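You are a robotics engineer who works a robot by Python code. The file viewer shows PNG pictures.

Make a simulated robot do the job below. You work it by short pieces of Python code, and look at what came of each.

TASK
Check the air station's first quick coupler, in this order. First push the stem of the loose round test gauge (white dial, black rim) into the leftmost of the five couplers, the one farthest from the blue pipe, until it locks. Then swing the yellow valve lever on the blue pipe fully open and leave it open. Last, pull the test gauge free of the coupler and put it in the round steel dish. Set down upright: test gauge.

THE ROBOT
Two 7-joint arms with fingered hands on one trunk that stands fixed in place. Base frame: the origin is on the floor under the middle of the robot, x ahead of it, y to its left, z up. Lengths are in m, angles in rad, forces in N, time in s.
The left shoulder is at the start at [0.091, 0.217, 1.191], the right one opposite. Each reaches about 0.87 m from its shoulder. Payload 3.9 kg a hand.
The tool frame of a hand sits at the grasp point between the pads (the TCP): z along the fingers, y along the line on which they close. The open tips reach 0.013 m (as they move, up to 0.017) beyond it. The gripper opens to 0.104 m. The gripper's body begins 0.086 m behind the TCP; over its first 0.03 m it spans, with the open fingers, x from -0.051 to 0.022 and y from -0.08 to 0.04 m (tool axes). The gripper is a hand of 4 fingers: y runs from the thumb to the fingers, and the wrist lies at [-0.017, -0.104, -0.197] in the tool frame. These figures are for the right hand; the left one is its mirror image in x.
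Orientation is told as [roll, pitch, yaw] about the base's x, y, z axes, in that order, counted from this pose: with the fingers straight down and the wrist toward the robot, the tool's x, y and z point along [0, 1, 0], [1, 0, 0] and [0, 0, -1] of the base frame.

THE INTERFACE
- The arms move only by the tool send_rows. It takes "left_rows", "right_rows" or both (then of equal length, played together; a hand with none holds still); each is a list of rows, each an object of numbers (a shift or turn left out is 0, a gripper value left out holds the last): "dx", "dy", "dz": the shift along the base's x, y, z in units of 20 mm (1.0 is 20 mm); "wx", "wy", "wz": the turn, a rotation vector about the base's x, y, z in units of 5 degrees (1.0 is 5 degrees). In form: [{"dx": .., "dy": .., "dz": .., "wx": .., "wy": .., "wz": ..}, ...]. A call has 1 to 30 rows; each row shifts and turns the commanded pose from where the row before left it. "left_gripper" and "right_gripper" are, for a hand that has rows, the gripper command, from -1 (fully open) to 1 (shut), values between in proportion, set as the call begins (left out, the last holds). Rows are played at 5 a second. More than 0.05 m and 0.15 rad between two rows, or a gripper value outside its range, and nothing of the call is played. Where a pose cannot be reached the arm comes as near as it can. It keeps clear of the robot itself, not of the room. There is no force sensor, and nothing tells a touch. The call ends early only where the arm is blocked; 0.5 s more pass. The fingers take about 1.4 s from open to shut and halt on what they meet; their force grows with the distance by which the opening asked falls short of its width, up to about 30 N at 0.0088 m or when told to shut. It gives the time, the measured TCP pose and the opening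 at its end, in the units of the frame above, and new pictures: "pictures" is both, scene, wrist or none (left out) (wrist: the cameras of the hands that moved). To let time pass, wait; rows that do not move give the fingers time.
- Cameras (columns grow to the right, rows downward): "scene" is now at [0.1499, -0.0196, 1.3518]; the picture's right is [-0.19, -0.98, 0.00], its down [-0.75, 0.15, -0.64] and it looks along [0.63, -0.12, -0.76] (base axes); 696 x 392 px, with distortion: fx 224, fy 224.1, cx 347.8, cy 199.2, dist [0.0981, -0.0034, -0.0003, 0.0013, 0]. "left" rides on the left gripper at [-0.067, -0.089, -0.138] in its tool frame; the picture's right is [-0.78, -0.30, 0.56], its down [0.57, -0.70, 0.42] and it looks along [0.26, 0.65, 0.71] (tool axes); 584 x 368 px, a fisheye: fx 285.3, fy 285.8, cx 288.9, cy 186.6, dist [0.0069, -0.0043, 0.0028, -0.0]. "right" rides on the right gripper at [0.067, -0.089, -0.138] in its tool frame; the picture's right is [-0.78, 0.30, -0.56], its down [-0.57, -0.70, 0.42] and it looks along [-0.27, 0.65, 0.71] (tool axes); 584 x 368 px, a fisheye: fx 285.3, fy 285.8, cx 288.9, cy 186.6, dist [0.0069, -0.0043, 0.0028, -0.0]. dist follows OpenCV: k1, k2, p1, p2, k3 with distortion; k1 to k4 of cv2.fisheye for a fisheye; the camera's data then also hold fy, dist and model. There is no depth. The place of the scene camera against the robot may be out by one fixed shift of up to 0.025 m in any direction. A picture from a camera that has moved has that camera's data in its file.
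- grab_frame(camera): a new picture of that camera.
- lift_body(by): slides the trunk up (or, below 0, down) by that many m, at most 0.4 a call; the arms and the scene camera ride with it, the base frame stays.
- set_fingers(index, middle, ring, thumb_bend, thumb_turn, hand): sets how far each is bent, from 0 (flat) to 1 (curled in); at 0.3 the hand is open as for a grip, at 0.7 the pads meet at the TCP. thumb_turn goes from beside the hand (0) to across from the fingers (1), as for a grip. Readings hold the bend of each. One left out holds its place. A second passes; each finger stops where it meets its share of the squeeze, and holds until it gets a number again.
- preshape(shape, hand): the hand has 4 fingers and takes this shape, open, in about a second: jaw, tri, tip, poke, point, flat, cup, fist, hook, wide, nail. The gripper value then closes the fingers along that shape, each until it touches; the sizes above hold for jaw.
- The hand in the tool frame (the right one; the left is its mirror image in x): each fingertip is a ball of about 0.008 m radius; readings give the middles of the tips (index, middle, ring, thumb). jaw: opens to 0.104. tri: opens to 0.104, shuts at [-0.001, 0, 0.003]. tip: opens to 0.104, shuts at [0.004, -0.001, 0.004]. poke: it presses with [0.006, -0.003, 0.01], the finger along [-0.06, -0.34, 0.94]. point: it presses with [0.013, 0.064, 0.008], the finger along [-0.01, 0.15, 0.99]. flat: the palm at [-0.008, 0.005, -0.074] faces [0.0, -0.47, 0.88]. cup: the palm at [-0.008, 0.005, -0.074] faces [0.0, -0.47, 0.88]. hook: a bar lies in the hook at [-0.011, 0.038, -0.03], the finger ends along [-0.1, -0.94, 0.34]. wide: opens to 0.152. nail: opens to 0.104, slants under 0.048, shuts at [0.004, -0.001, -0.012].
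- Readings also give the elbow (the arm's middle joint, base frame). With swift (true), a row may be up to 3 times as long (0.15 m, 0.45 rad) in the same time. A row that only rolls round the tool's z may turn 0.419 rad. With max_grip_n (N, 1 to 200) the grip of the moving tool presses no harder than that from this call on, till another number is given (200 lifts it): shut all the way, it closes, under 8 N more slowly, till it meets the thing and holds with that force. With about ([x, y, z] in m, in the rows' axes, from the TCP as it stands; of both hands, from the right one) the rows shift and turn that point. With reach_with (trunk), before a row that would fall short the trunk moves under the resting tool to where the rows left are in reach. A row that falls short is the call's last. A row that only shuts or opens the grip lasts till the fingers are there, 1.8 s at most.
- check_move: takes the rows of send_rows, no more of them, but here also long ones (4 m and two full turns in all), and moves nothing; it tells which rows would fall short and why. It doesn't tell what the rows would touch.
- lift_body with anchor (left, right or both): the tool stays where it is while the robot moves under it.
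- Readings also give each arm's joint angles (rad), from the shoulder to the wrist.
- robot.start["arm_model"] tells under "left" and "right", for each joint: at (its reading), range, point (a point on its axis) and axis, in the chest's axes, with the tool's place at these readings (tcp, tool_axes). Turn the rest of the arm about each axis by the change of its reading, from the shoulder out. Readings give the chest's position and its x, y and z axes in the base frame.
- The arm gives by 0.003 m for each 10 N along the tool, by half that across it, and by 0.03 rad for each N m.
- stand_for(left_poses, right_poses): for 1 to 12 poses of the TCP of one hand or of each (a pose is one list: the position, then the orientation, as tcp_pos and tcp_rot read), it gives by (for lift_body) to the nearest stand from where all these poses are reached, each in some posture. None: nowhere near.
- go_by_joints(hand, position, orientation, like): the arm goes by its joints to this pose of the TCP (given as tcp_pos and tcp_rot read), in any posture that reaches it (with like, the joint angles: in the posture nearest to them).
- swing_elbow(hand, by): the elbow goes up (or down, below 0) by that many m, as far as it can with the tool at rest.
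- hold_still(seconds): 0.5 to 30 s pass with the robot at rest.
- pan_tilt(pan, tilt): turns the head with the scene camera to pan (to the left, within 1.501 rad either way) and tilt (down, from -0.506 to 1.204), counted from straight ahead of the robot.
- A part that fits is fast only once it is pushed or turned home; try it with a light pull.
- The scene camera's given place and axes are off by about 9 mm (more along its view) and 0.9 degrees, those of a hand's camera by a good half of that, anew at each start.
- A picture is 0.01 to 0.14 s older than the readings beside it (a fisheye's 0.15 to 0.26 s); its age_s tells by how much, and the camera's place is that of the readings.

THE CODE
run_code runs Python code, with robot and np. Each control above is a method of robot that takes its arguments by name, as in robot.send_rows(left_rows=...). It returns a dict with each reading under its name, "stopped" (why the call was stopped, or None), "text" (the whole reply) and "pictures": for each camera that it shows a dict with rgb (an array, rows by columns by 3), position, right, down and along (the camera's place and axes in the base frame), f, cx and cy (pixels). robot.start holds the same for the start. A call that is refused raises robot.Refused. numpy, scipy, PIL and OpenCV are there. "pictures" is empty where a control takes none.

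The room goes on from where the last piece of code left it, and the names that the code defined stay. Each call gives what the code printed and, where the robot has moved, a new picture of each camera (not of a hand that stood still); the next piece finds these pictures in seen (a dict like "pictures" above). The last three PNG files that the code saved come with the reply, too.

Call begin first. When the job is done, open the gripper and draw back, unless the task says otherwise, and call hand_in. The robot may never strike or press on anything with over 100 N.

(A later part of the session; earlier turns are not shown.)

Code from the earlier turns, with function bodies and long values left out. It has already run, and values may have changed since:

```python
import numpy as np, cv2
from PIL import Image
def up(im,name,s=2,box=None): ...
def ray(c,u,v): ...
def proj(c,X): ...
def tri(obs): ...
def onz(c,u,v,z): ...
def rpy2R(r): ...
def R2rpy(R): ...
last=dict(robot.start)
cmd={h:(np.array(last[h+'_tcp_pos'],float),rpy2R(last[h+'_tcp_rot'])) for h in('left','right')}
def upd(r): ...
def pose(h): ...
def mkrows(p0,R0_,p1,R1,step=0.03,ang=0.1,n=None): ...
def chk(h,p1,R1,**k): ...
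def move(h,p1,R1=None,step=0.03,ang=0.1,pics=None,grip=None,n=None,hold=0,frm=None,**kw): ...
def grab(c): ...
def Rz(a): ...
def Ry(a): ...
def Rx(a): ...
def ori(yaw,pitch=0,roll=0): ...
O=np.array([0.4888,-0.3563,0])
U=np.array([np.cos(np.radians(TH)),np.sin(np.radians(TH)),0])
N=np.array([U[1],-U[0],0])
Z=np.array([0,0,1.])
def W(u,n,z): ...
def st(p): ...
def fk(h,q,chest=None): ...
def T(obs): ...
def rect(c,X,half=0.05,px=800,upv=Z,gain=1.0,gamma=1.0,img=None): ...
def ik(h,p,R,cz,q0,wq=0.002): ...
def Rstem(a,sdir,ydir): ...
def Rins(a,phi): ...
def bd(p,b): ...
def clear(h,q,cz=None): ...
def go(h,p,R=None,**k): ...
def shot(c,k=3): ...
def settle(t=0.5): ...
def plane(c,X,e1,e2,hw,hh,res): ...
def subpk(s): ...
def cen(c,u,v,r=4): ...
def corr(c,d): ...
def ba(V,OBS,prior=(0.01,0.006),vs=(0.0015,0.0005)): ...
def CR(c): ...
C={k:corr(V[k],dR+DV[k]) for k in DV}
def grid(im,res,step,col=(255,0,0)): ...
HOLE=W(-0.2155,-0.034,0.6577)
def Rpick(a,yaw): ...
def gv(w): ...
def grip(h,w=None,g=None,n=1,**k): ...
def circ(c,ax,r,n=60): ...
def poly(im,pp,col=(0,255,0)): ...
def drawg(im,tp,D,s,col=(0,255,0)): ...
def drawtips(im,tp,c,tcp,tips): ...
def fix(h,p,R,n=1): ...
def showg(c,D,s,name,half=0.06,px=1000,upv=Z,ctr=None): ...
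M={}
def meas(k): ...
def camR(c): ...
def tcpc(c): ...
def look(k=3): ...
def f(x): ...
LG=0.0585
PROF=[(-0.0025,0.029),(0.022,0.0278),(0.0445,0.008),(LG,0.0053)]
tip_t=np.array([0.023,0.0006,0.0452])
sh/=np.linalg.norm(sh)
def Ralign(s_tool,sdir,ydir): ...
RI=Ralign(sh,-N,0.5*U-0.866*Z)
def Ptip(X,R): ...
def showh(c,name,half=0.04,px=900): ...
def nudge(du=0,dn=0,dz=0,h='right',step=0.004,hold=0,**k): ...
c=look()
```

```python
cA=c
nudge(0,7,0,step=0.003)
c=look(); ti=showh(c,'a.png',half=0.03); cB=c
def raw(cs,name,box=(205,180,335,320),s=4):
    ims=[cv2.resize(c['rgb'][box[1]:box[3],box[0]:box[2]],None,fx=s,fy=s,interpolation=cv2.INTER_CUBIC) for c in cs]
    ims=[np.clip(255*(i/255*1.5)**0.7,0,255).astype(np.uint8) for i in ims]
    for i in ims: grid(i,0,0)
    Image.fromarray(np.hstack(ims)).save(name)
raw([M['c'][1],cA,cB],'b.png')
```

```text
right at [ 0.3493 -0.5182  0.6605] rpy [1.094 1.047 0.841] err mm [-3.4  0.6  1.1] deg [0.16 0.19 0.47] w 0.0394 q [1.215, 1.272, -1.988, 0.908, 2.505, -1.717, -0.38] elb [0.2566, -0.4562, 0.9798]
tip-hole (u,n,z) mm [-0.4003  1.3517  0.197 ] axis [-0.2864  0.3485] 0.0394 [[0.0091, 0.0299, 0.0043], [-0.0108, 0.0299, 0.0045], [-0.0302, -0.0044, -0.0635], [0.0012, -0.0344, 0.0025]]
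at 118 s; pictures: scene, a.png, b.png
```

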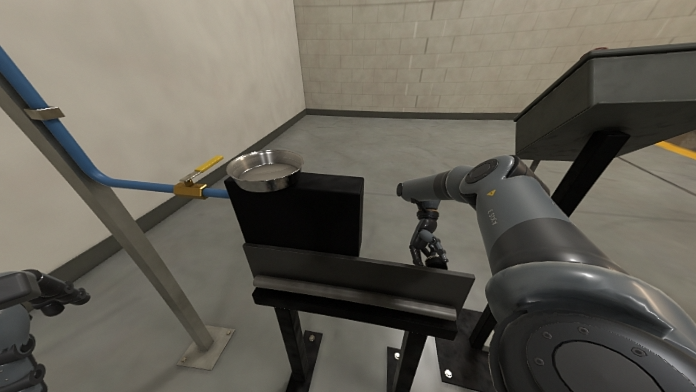

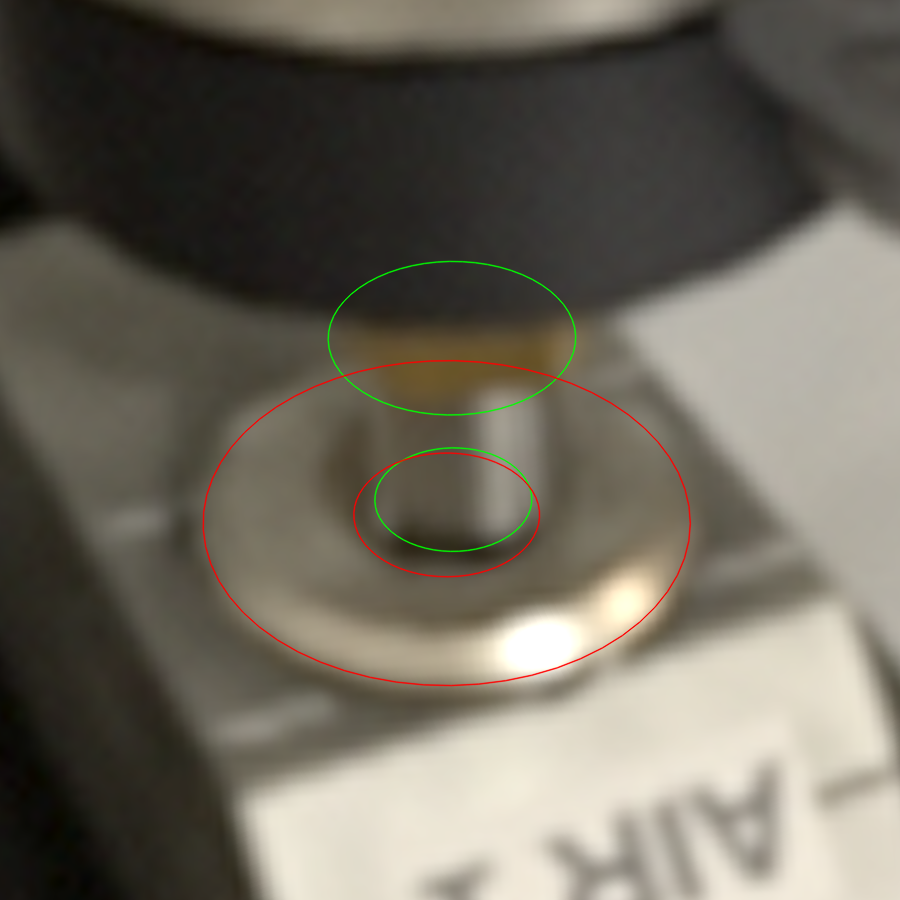

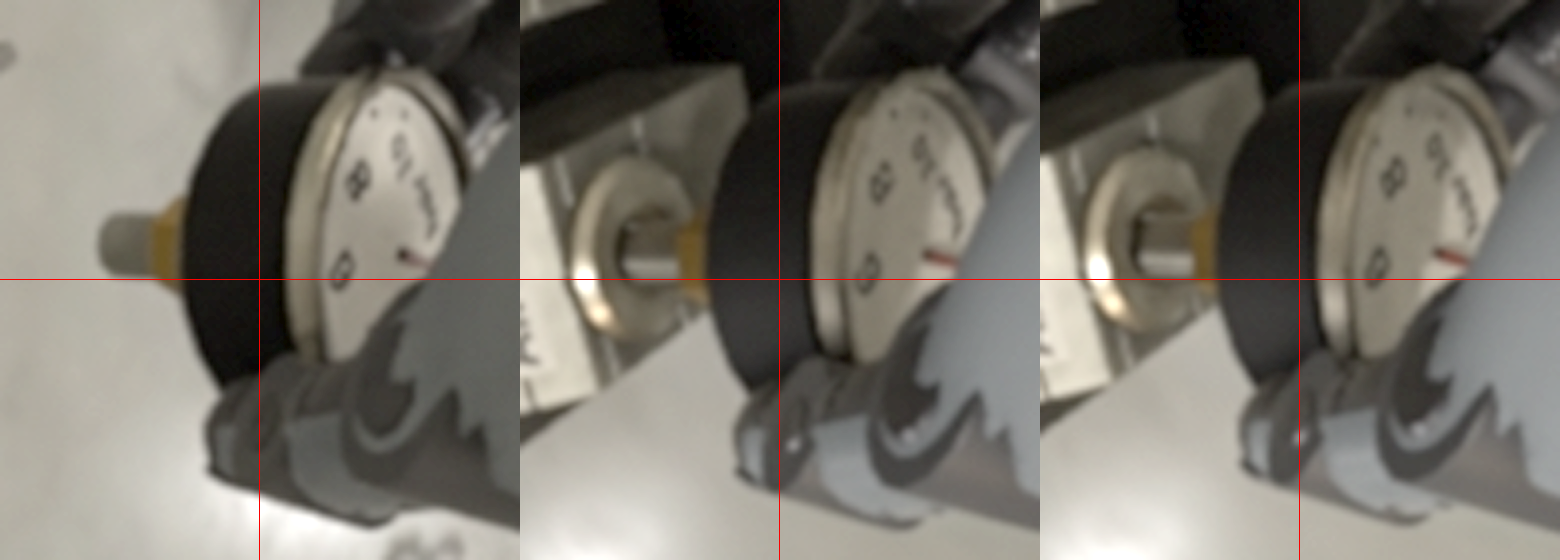

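```python
vd=HOLE-c['position']; vd/=np.linalg.norm(vd); rt=np.cross(vd,N); rt/=np.linalg.norm(rt); nr=-(vd-(vd@N)*N); nr/=np.linalg.norm(nr)
print('right',st(O+rt),'near',st(O+nr))
d=(2.2*nr-0.8*rt); nudge(d@U,1.0,d@Z,step=0.002)
c=look(); ti=showh(c,'a.png',half=0.025,px=700)
nudge(0,-6,0,step=0.0015)
c=look(); ti=showh(c,'b.png',half=0.025,px=700)
```

```text
right [-0.9046 -0.      0.4262] near [ 0.4262 -0.      0.9046]
right at [ 0.3535 -0.5178  0.6617] rpy [1.099 1.048 0.839] err mm [-1.1  0.5  0.7] deg [0.21 0.33 0.11] w 0.0394 q [1.215, 1.269, -1.986, 0.901, 2.503, -1.723, -0.38] elb [0.259, -0.4546, 0.9786]
tip-hole (u,n,z) mm [0.8827 1.4467 1.7955] axis [-0.2283  0.3379] 0.0394 [[0.0091, 0.0299, 0.0043], [-0.0108, 0.0299, 0.0045], [-0.0302, -0.0044, -0.0635], [0.0012, -0.0344, 0.0025]]
right at [ 0.3507 -0.5162  0.6611] rpy [1.091 1.048 0.834] err mm [ 0.4 -2.1  0.1] deg [0.06 0.16 0.22] w 0.0396 q [1.225, 1.288, -1.988, 0.935, 2.499, -1.709, -0.368] elb [0.258, -0.4568, 0.985]
tip-hole (u,n,z) mm [ 2.0633 -0.6879  2.2557] axis [-0.1906  0.12  ] 0.0396 [[0.0092, 0.0299, 0.0038], [-0.0108, 0.0299, 0.0045], [-0.0302, -0.0044, -0.0635], [-0.0017, -0.0339, 0.0028]]
at 121 s; pictures: scene, a.png, b.png
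```

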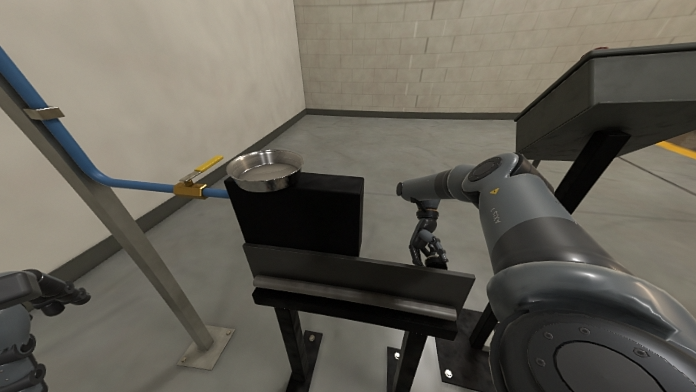

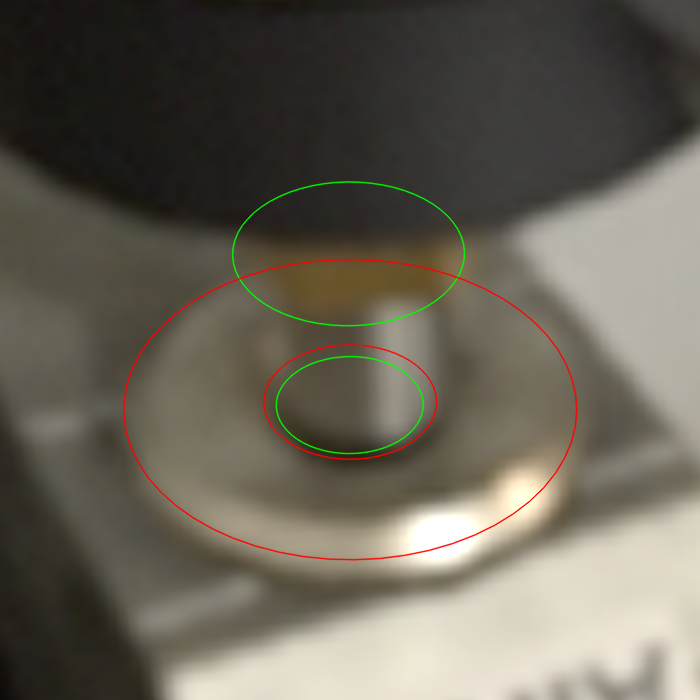

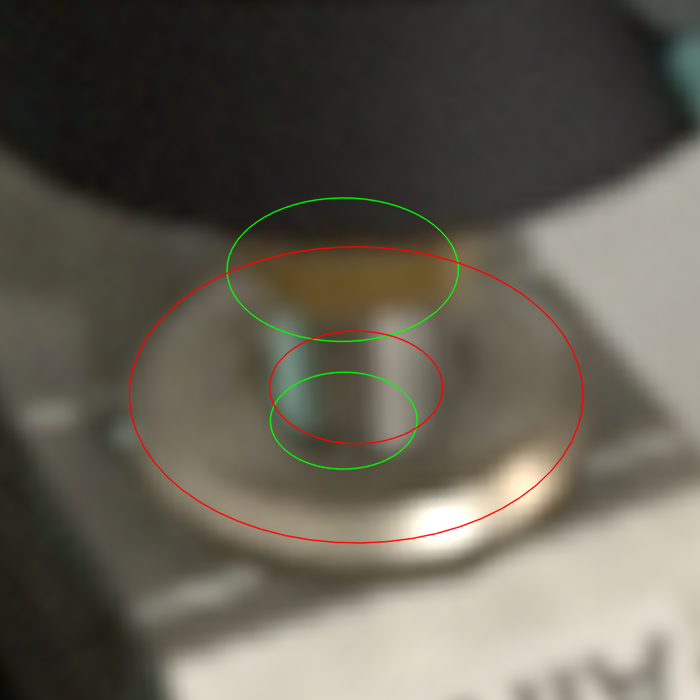

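```python
cC=c
nudge(0,8,0,step=0.003); cD=look(); showh(cD,'b.png',half=0.025,px=700)
def onring(c,n_=-0.0335):
    X=HOLE+(n_+0.034)*N
    return plane(c,X,rt,nr,0.024,0.024,0.0001)
ref_=onring(C['e'])
def align(im):
    a=ref_.mean(2).astype(np.float32); b=im.mean(2).astype(np.float32)
    s=cv2.matchTemplate(b[300:481,20:461],a[330:451,50:431],cv2.TM_CCOEFF_NORMED); x,y,sc=subpk(s)
    return x-30,y-30,sc
ims=[]
for cc in (C['e'],cA,cC,C['b'],cB,cD):
    im=onring(cc); dx,dy,sc=align(im); print(dx,dy,sc)
    im=cv2.warpAffine(im,np.float32([[1,0,-dx],[0,1,-dy]]),(481,481))
    im=np.clip(255*(np.clip(im,0,255)/255*1.9)**0.9,0,255).astype(np.uint8).copy(); grid(im,0,0)
    for rr in (60,90): cv2.circle(im,(240,240),rr,(0,255,0),1)
    ims.append(im)
Image.fromarray(np.vstack([np.hstack(ims[:3]),np.hstack(ims[3:])])).save('a.png')
```

```text
right at [ 0.355  -0.5204  0.6616] rpy [1.097 1.049 0.84 ] err mm [-1.  -0.7  0.6] deg [0.13 0.33 0.26] w 0.0396 q [1.206, 1.257, -1.972, 0.873, 2.499, -1.737, -0.386] elb [0.2622, -0.4529, 0.976]
tip-hole (u,n,z) mm [1.3899 4.624  3.5004] axis [-0.1952  0.3529] 0.0396 [[0.0095, 0.0299, 0.0047], [-0.0108, 0.0299, 0.0045], [-0.0302, -0.0044, -0.0635], [0.0008, -0.0339, 0.003]]
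-0.00026669251383282244 0.0008064781432040036 1.0
-1.308406263589859 -8.492295503616333 0.9849344
-4.857958748936653 3.342680871486664 0.98312324
-5.148345649242401 -5.268819600343704 0.93936914
-5.220426931977272 -14.914743542671204 0.98683494
4.435934990644455 10.163328379392624 0.9823987
at 122 s; pictures: scene, right, b.png, a.png
```

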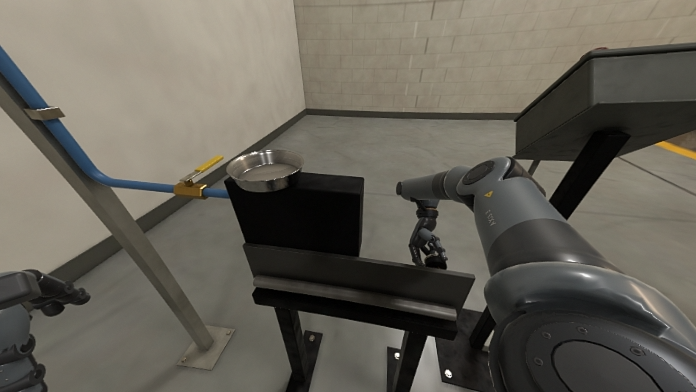

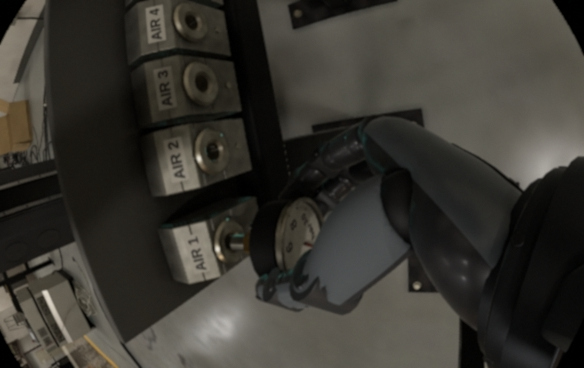

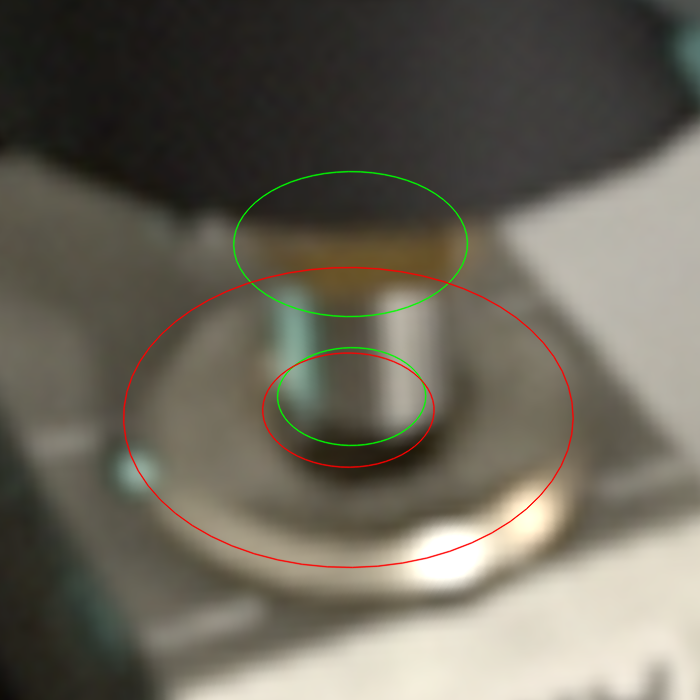

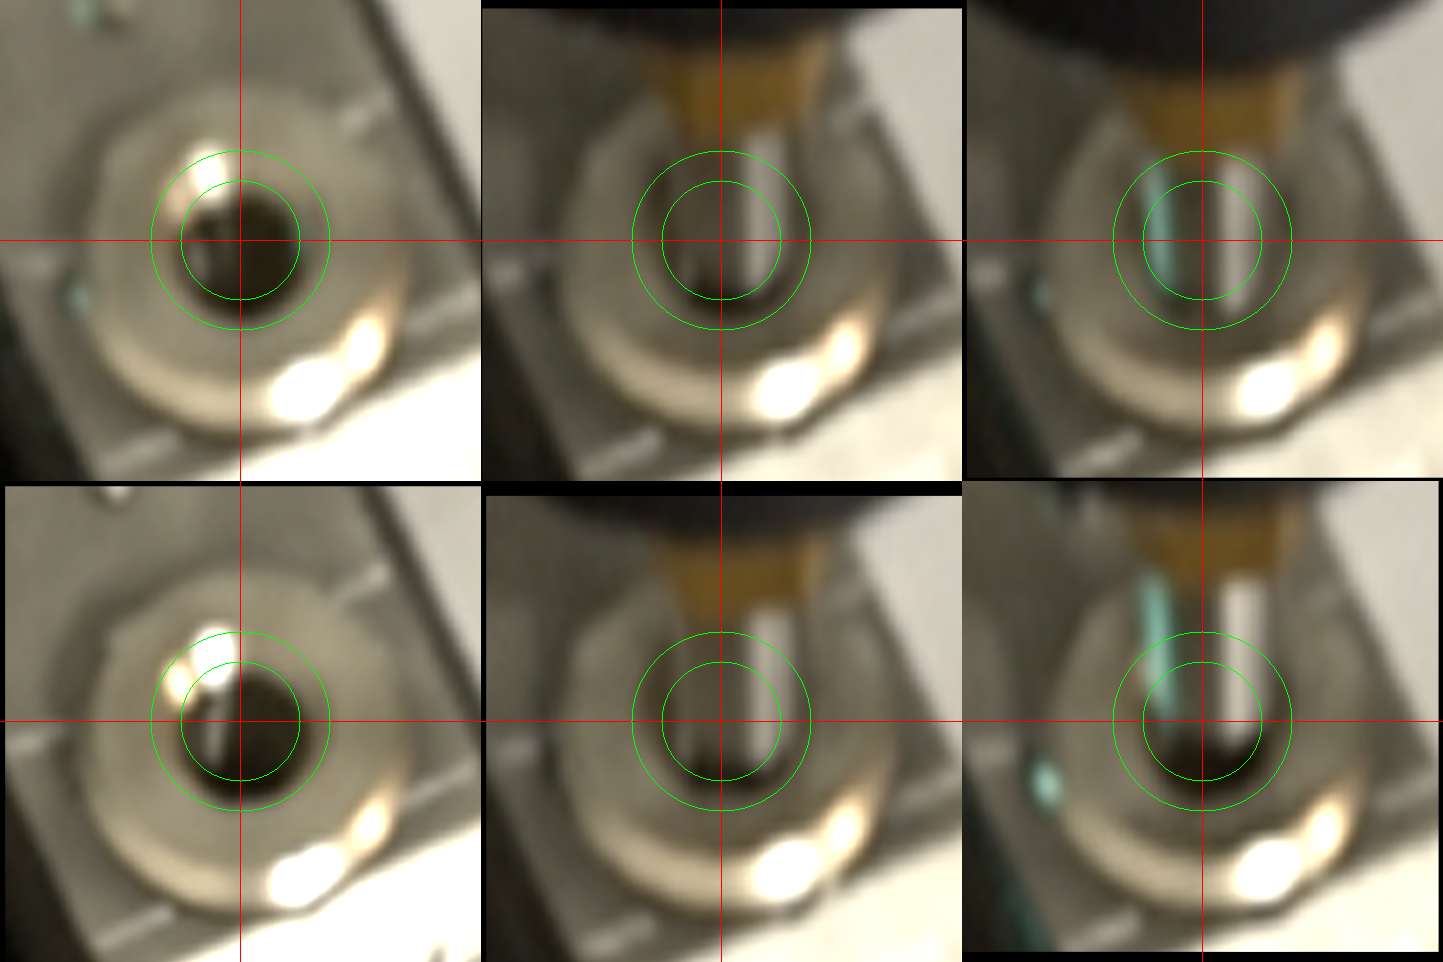

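```python
def path(h,pts,**k):
    p=cmd[h][0]; rows=[]
    for q in pts:
        d=(np.array(q)-p)/0.02; rows.append(dict(dx=float(d[0]),dy=float(d[1]),dz=float(d[2]))); p=np.array(q)
    while rows:
        r=upd(robot.send_rows(**{h+'_rows':rows[:30]},**k)); rows=rows[30:]
        if r['stopped']: print('STOPPED',r['stopped']); cmd[h]=pose(h); return r
    cmd[h]=(p,cmd[h][1]); return r
def ringview(cs,name):
    ims=[]
    for cc in cs:
        im=onring(cc); dx,dy,sc=align(im); print('align',round(dx,1),round(dy,1),round(float(sc),2))
        im=cv2.warpAffine(im,np.float32([[1,0,-dx],[0,1,-dy]]),(481,481))
        im=np.clip(255*(np.clip(im,0,255)/255*1.9)**0.9,0,255).astype(np.uint8).copy(); grid(im,0,0)
        cv2.circle(im,(243,251),64,(0,255,0),1); ims.append(im)
    Image.fromarray(np.hstack(ims)).save(name)
def rep(c):
    p,R=c['tcp']; pc,Rc=cmd['right']
    print('model tip',(st(p+R@tip_t)-st(HOLE))*1000,'cmd tip',(st(pc+Rc@tip_t)-st(HOLE))*1000,'axis',np.degrees([(R@sh)@U,(R@sh)@Z]),last['right_width'],last['right_fingertips'][3])
rep(cD)
b=cmd['right'][0]-0.0008*nr-0.0055*N
pts_=[b+0.003*N,b,b]
for i in range(24):
    a=i*2*np.pi/8; r_=0.0008+0.0014*min(i,15)/15 if i<19 else 0.0022*(23-i)/5
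    pts_.append(b+r_*(np.cos(a)*rt+np.sin(a)*nr))
path('right',pts_+[b])
c1_=look(); rep(c1_)
nudge(0,-3,0,step=0.0015); c2_=look(); rep(c2_)
ringview([cC,c1_,c2_],'a.png')
```

```text
model tip [1.3899 4.624  3.5004] cmd tip [3.6614 5.     2.4491] axis [-0.1952  0.3529] 0.0396 [0.0008, -0.0339, 0.003]
model tip [0.6959 0.275  1.0938] cmd tip [ 3.3204 -0.5     1.7255] axis [-0.1549  0.3473] 0.0397 [0.0008, -0.0339, 0.003]
right at [ 0.3498 -0.5165  0.6609] rpy [1.095 1.047 0.836] err mm [ 0.1 -2.5  0.6] deg [0.18 0.21 0.13] w 0.0393 q [1.213, 1.278, -1.984, 0.923, 2.501, -1.705, -0.374] elb [0.2582, -0.4575, 0.9846]
model tip [ 2.706  -0.1125  1.6367] cmd tip [ 3.3204 -3.5     1.7255] axis [-0.1668  0.2507] 0.0393 [-0.0011, -0.0339, 0.0034]
align -4.9 3.3 0.98
align 1.6 -7.4 0.98
align -9.1 1.1 0.98
at 130 s; pictures: scene, right, a.png
```

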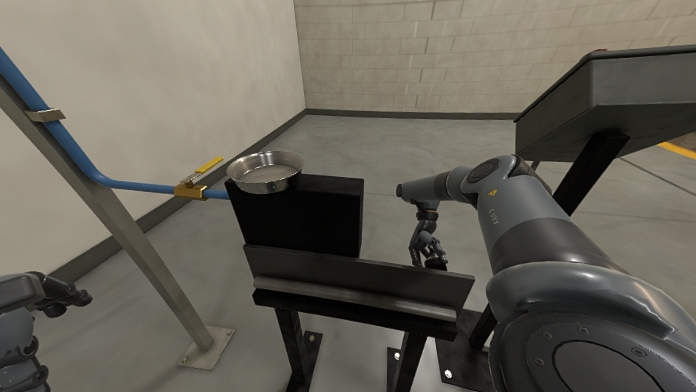

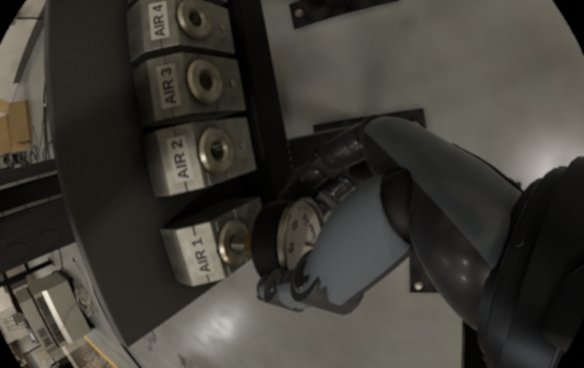

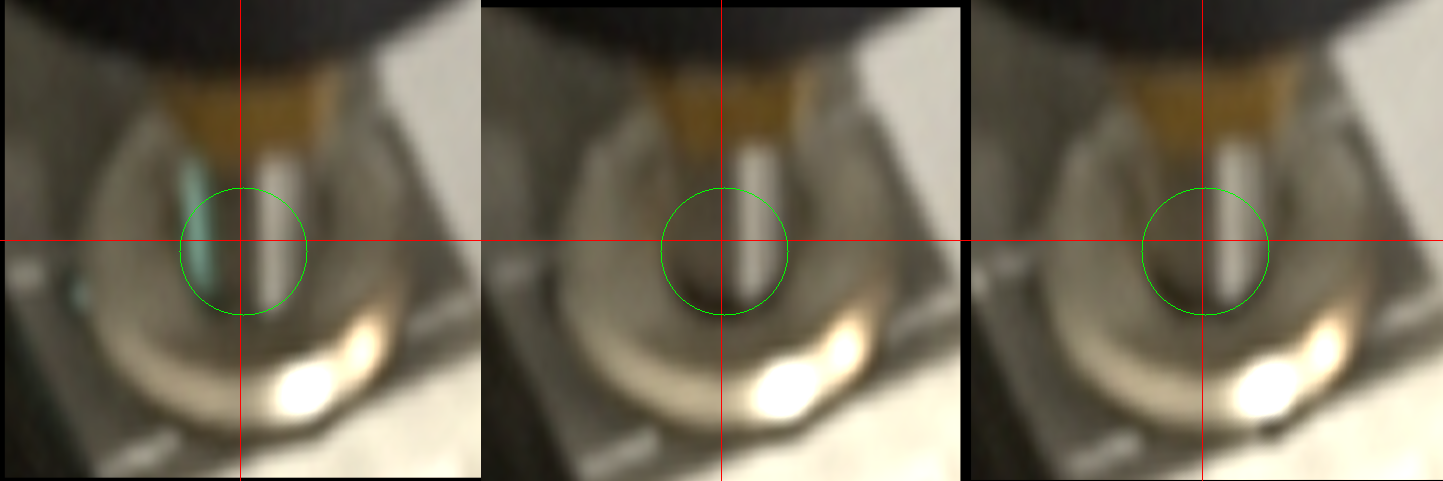

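```python
b0=cmd['right'][0]+0.0035*N   # commanded tip n = 0
path('right',[b0+0.002*N,b0+0.006*N,b0+0.008*N,b0+0.008*N+0.006*rt,b0+0.008*N+0.0115*rt])
cs=[]
for dn in (6,4,2,0.5,-1):
    path('right',[b0+dn/1000*N+0.0115*rt]*2); c=look(); rep(c); cs.append(c)
ringview(cs[:3],'a.png'); ringview(cs[2:],'b.png')
path('right',[b0+0.003*N+0.0115*rt,b0+0.008*N+0.0115*rt])
```

```text
model tip [-9.3137  3.7416  6.5823] cmd tip [-7.0826  6.      6.6273] axis [-0.1174  0.3862] 0.0398 [-0.0009, -0.0345, 0.0029]
model tip [-9.363   4.3969  6.3821] cmd tip [-7.0826  4.      6.6273] axis [-0.169   0.3458] 0.0398 [-0.0009, -0.0345, 0.0029]
model tip [-9.1378  2.6605  6.9091] cmd tip [-7.0826  2.      6.6273] axis [-0.215   0.3266] 0.0398 [-0.0009, -0.0345, 0.0029]
model tip [-8.3336  1.2562  6.9345] cmd tip [-7.0826  0.5     6.6273] axis [-0.2188  0.3835] 0.0398 [-0.0009, -0.0345, 0.0029]
model tip [-9.8874  0.7608  6.3934] cmd tip [-7.0826 -1.      6.6273] axis [-0.3257  0.3496] 0.0399 [-0.0009, -0.0345, 0.0029]
align 4.0 23.0 0.99
align 1.3 -13.1 0.99
align 0.8 -3.7 0.99
align 0.8 -3.7 0.99
align -9.4 -1.2 0.99
align 9.3 -11.1 0.98
at 138 s; pictures: scene, right, a.png, b.png
```

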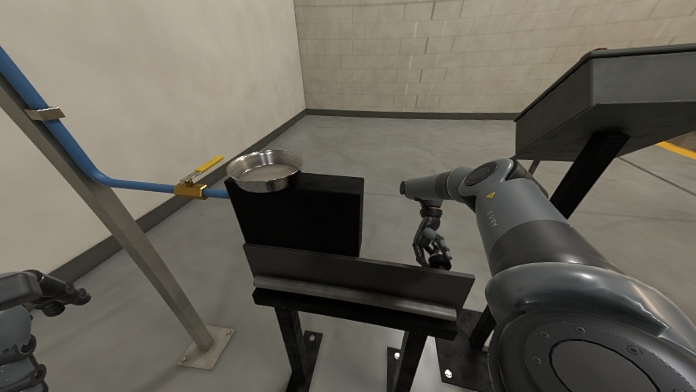

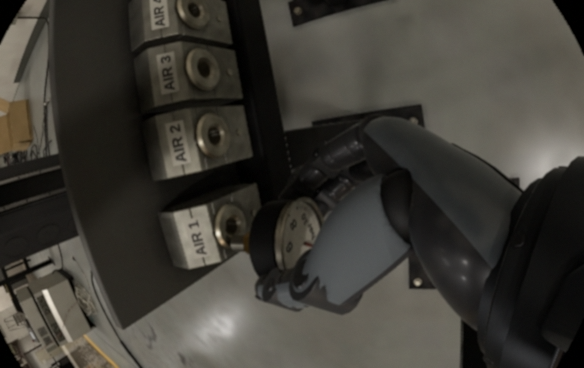

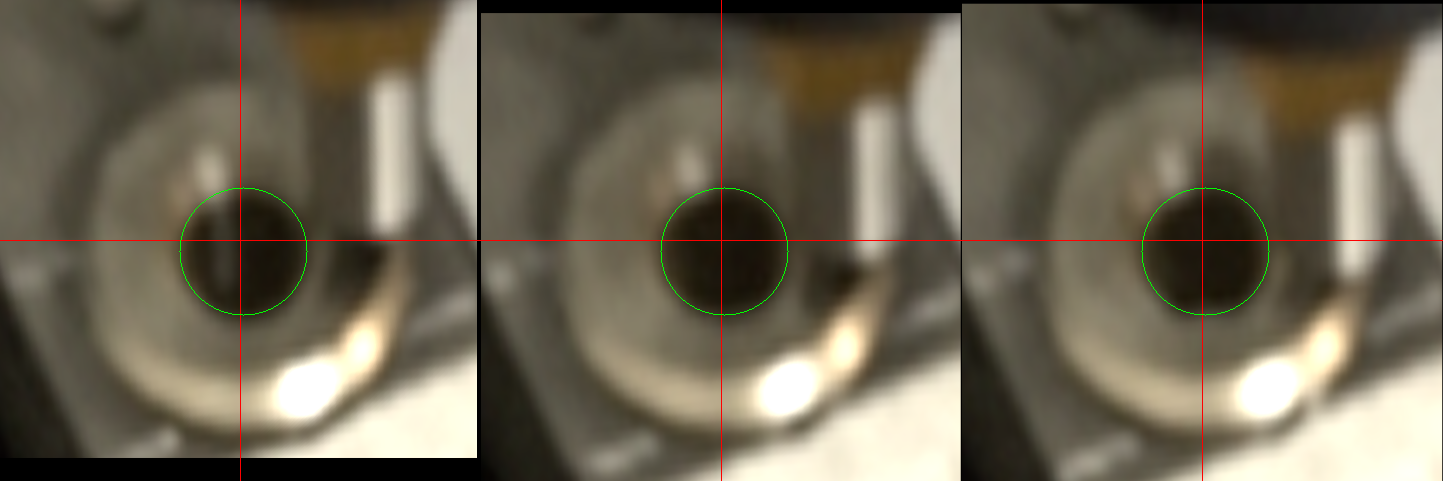

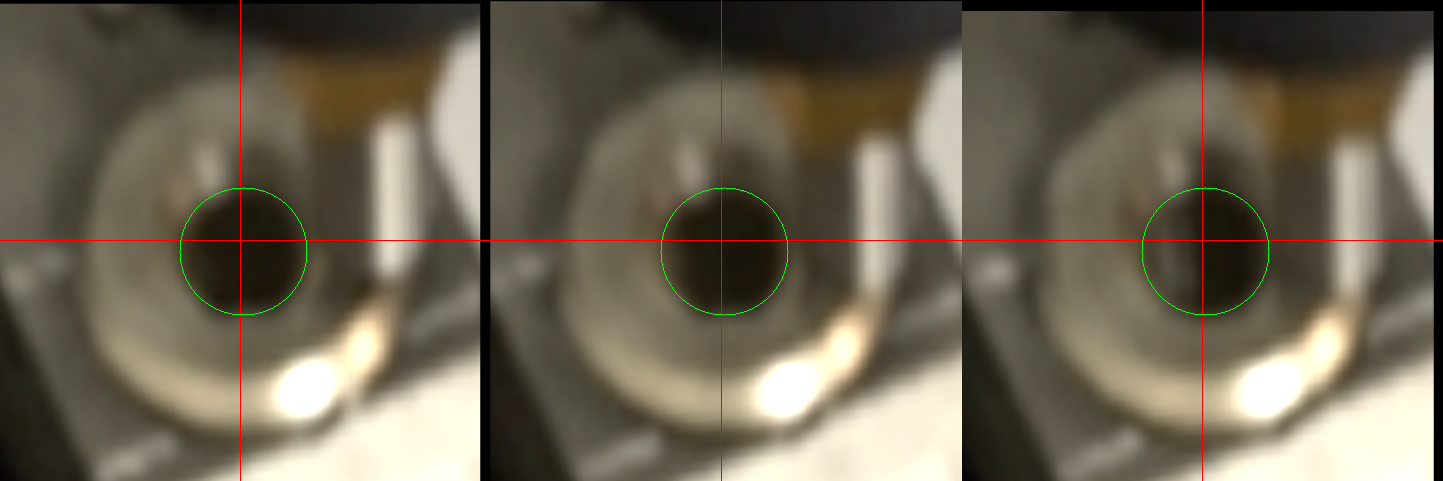

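```python
def ringim(cc):
    im=onring(cc); dx,dy,sc=align(im)
    return cv2.warpAffine(im,np.float32([[1,0,-dx],[0,1,-dy]]),(481,481))
def feat(cc):
    im=ringim(cc); g=im.mean(2)
    prof=g[190:250,200:340].mean(0); w=np.clip(prof-(prof.max()+np.median(prof))/2,0,None); x=200+(w*np.arange(140)).sum()/w.sum()
    xi=int(x); col=(im[60:260,xi-8:xi+8,0]-im[60:260,xi-8:xi+8,2]).mean(1); k=np.argmax(col); th=(col[k]+col[-40:].mean())/2
    y=60+k+np.argmax(col[k:]<th); return round(float(x),1),int(y)
for nm,cc in (('A',cA),('C',cC),('c1',c1_),('c2',c2_)): print(nm,feat(cc))
path('right',[b0+0.008*N+0.005*rt,b0+0.006*N])
grid_=[(-0.4,-0.4),(-1.1,-0.4),(-0.75,-1.0),(-0.05,-1.0),(0.3,-0.4),(-0.75,0.2),(-1.8,-0.4),(-1.45,-1.0),(-1.1,-1.6),(-0.4,-1.6),(-1.45,0.2)]
PK=[]
for a,b_ in grid_:
    q=b0+(a*rt+b_*nr)/1000
    path('right',[q+0.004*N,q+0.004*N,q+0.002*N,q,q-0.0015*N,q-0.003*N])
    c=look(2); p,R=c['tcp']; m=(st(p+R@tip_t)-st(HOLE))*1000; PK.append(c)
    print((a,b_),m,feat(c),last['right_width'],last['right_fingertips'][3])
    if m[1]<-1.9: print('deeper'); break
    path('right',[q,q+0.003*N])
ringview(PK[-3:],'a.png')
```

```text
A (281.2, 130)
C (274.0, 153)
c1 (273.6, 145)
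c2 (271.4, 141)
(-0.4, -0.4) [ 1.2144 -3.7448  0.3948] (271.7, 165) 0.0406 [-0.0003, -0.0343, 0.0035]
deeper
align -4.7 7.9 0.99
at 141 s; pictures: scene, right, a.png
```

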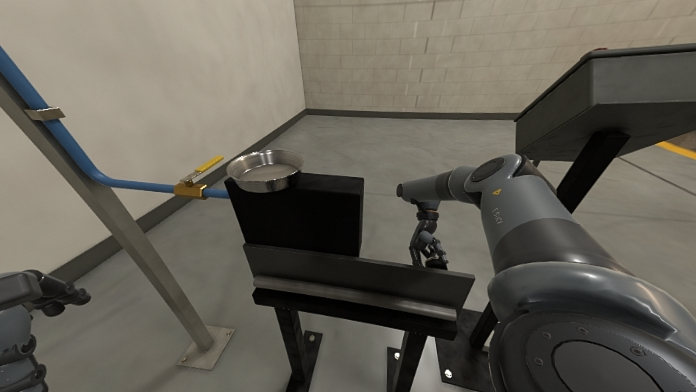

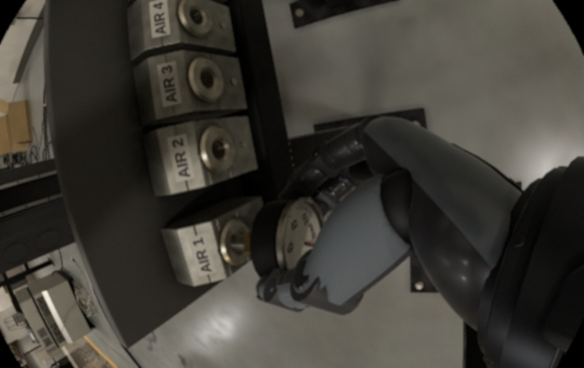

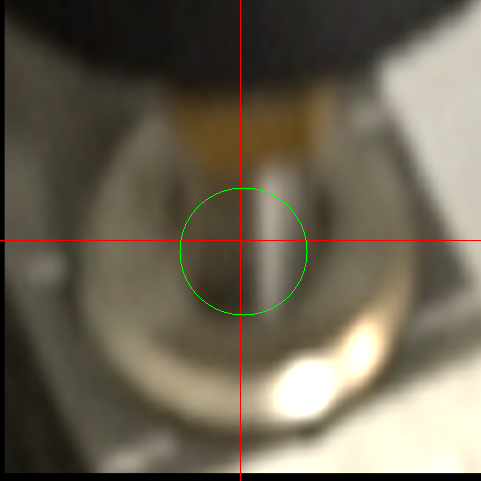

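```python
cs=[]
for i in range(3):
    p=cmd['right'][0]; path('right',[p-0.0015*N,p-0.003*N]); c=look(2); rep(c); print(feat(c)); cs.append(c)
    pm,R=c['tcp']
    if (pm-cmd['right'][0])@N>0.0045: break
ringview(cs,'a.png'); raw([cB]+cs[-2:],'b.png')
```

```text
model tip [ 0.648  -5.6098 -0.4433] cmd tip [ 3.5118 -6.      1.1931] axis [-0.1456  0.2906] 0.0406 [-0.0003, -0.0343, 0.0035]
(274.4, 197)
model tip [ 0.4125 -8.2547  1.2149] cmd tip [ 3.5118 -9.      1.1931] axis [-0.2087  0.217 ] 0.0406 [0.0013, -0.0345, 0.0025]
(336.2, 216)
model tip [  1.6288 -11.4655   0.079 ] cmd tip [  3.5118 -12.       1.1931] axis [-0.2659  0.2581] 0.0399 [-0.0001, -0.0341, 0.0035]
(327.3, 250)
align -6.7 -9.1 0.98
align 1.1 -7.5 0.97
align -8.2 -11.8 0.97
at 144 s; pictures: scene, right, a.png, b.png
```

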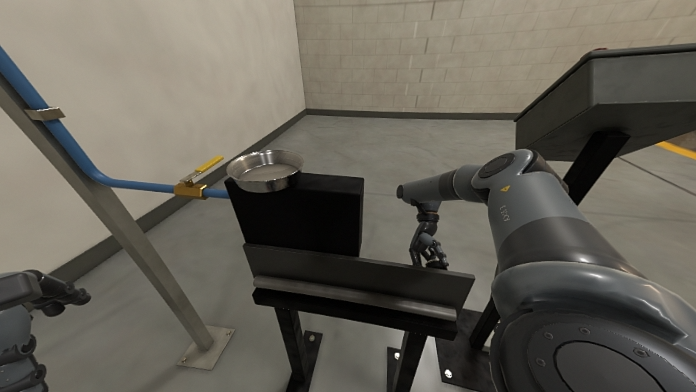

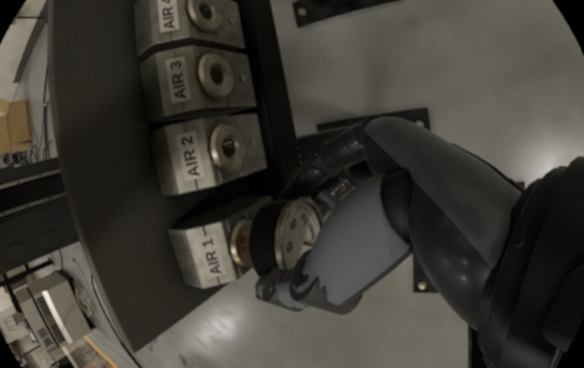

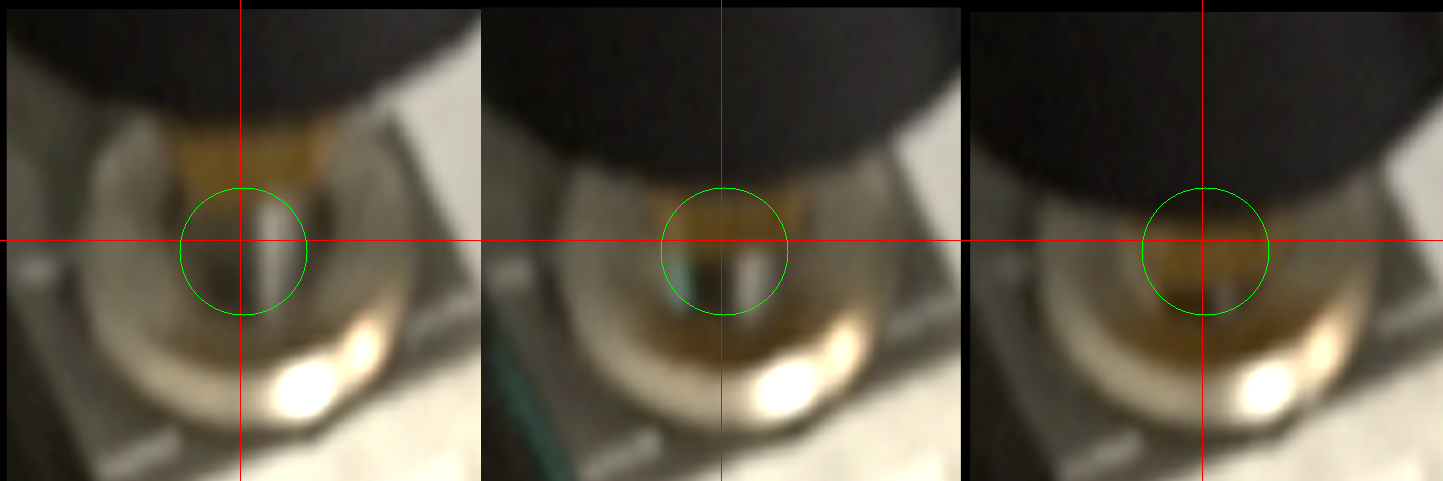

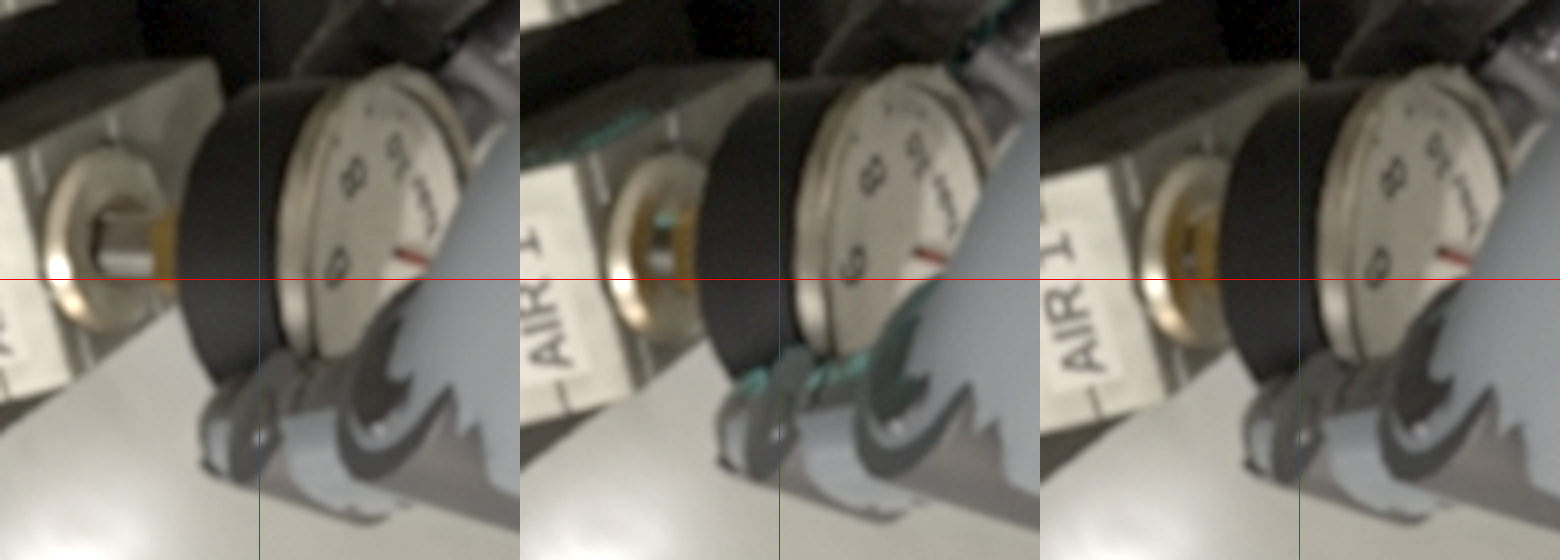

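```python
cs=[]
for i in range(4):
    p=cmd['right'][0]; path('right',[p-0.001*N,p-0.002*N]); c=look(2); rep(c); cs.append(c)
    pm,R=c['tcp']
    if (pm-cmd['right'][0])@N>0.005: break
ringview(cs[-3:],'a.png'); raw(cs[-3:],'b.png')
```

```text
model tip [  3.0238 -14.6026   0.3009] cmd tip [  3.5118 -14.       1.1931] axis [-0.2142  0.242 ] 0.0399 [-0.0001, -0.0341, 0.0035]
model tip [  3.3695 -14.9429  -0.0084] cmd tip [  3.5118 -16.       1.1931] axis [-0.2312  0.245 ] 0.0399 [-0.0006, -0.0339, 0.0028]
model tip [ -0.1615 -13.8197   0.0754] cmd tip [  3.5118 -18.       1.1931] axis [-0.0865  0.0596] 0.0399 [-0.0006, -0.0339, 0.0028]
model tip [ -0.0933 -14.1028  -0.0626] cmd tip [  3.5118 -20.       1.1931] axis [-0.1171 -0.0122] 0.0399 [-0.0006, -0.0339, 0.0028]
align -19.6 16.3 0.97
align 6.9 2.8 0.97
align 6.9 3.6 0.97
at 149 s; pictures: scene, a.png, b.png
```

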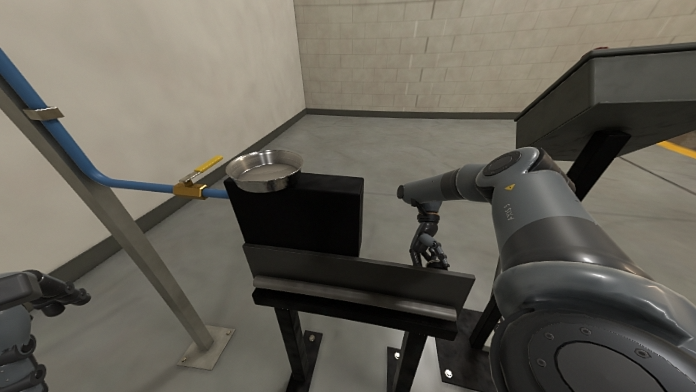

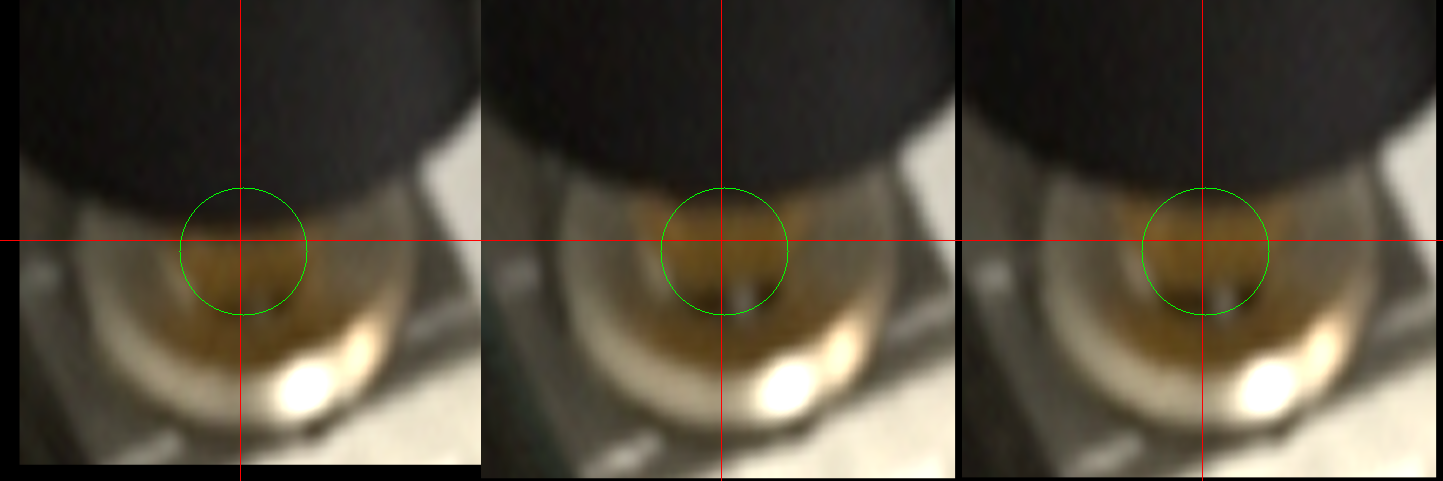

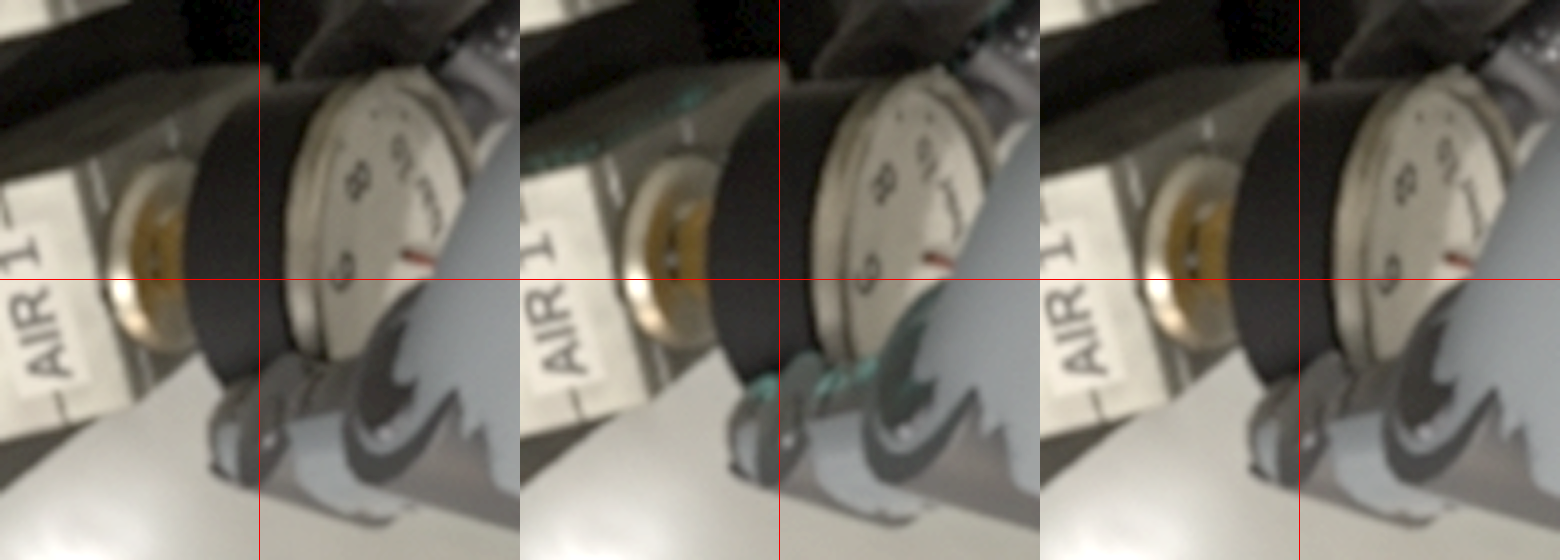

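```python
cL=cs[-1]; p=cmd['right'][0]; cs=[cL]
path('right',[p+0.002*N,p+0.004*N,p+0.006*N,p+0.008*N]); c=look(2); rep(c); cs.append(c)
path('right',[p+0.009*N,p+0.010*N,p+0.011*N]); c=look(2); rep(c); cs.append(c)
ringview(cs,'a.png'); raw(cs,'b.png')
path('right',[p+0.009*N,p+0.007*N])
```

```text
model tip [  0.4659 -12.9901   0.0057] cmd tip [  3.5118 -12.       1.1931] axis [0.0564 0.2293] 0.0404 [-0.0001, -0.0341, 0.0034]
model tip [  0.038  -13.1743   0.0638] cmd tip [ 3.5118 -9.      1.1931] axis [0.1064 0.4261] 0.0404 [0.0013, -0.0341, 0.0032]
align 6.9 3.6 0.97
align -2.9 5.3 0.98
align -3.2 12.6 0.97
at 153 s; pictures: scene, a.png, b.png
```

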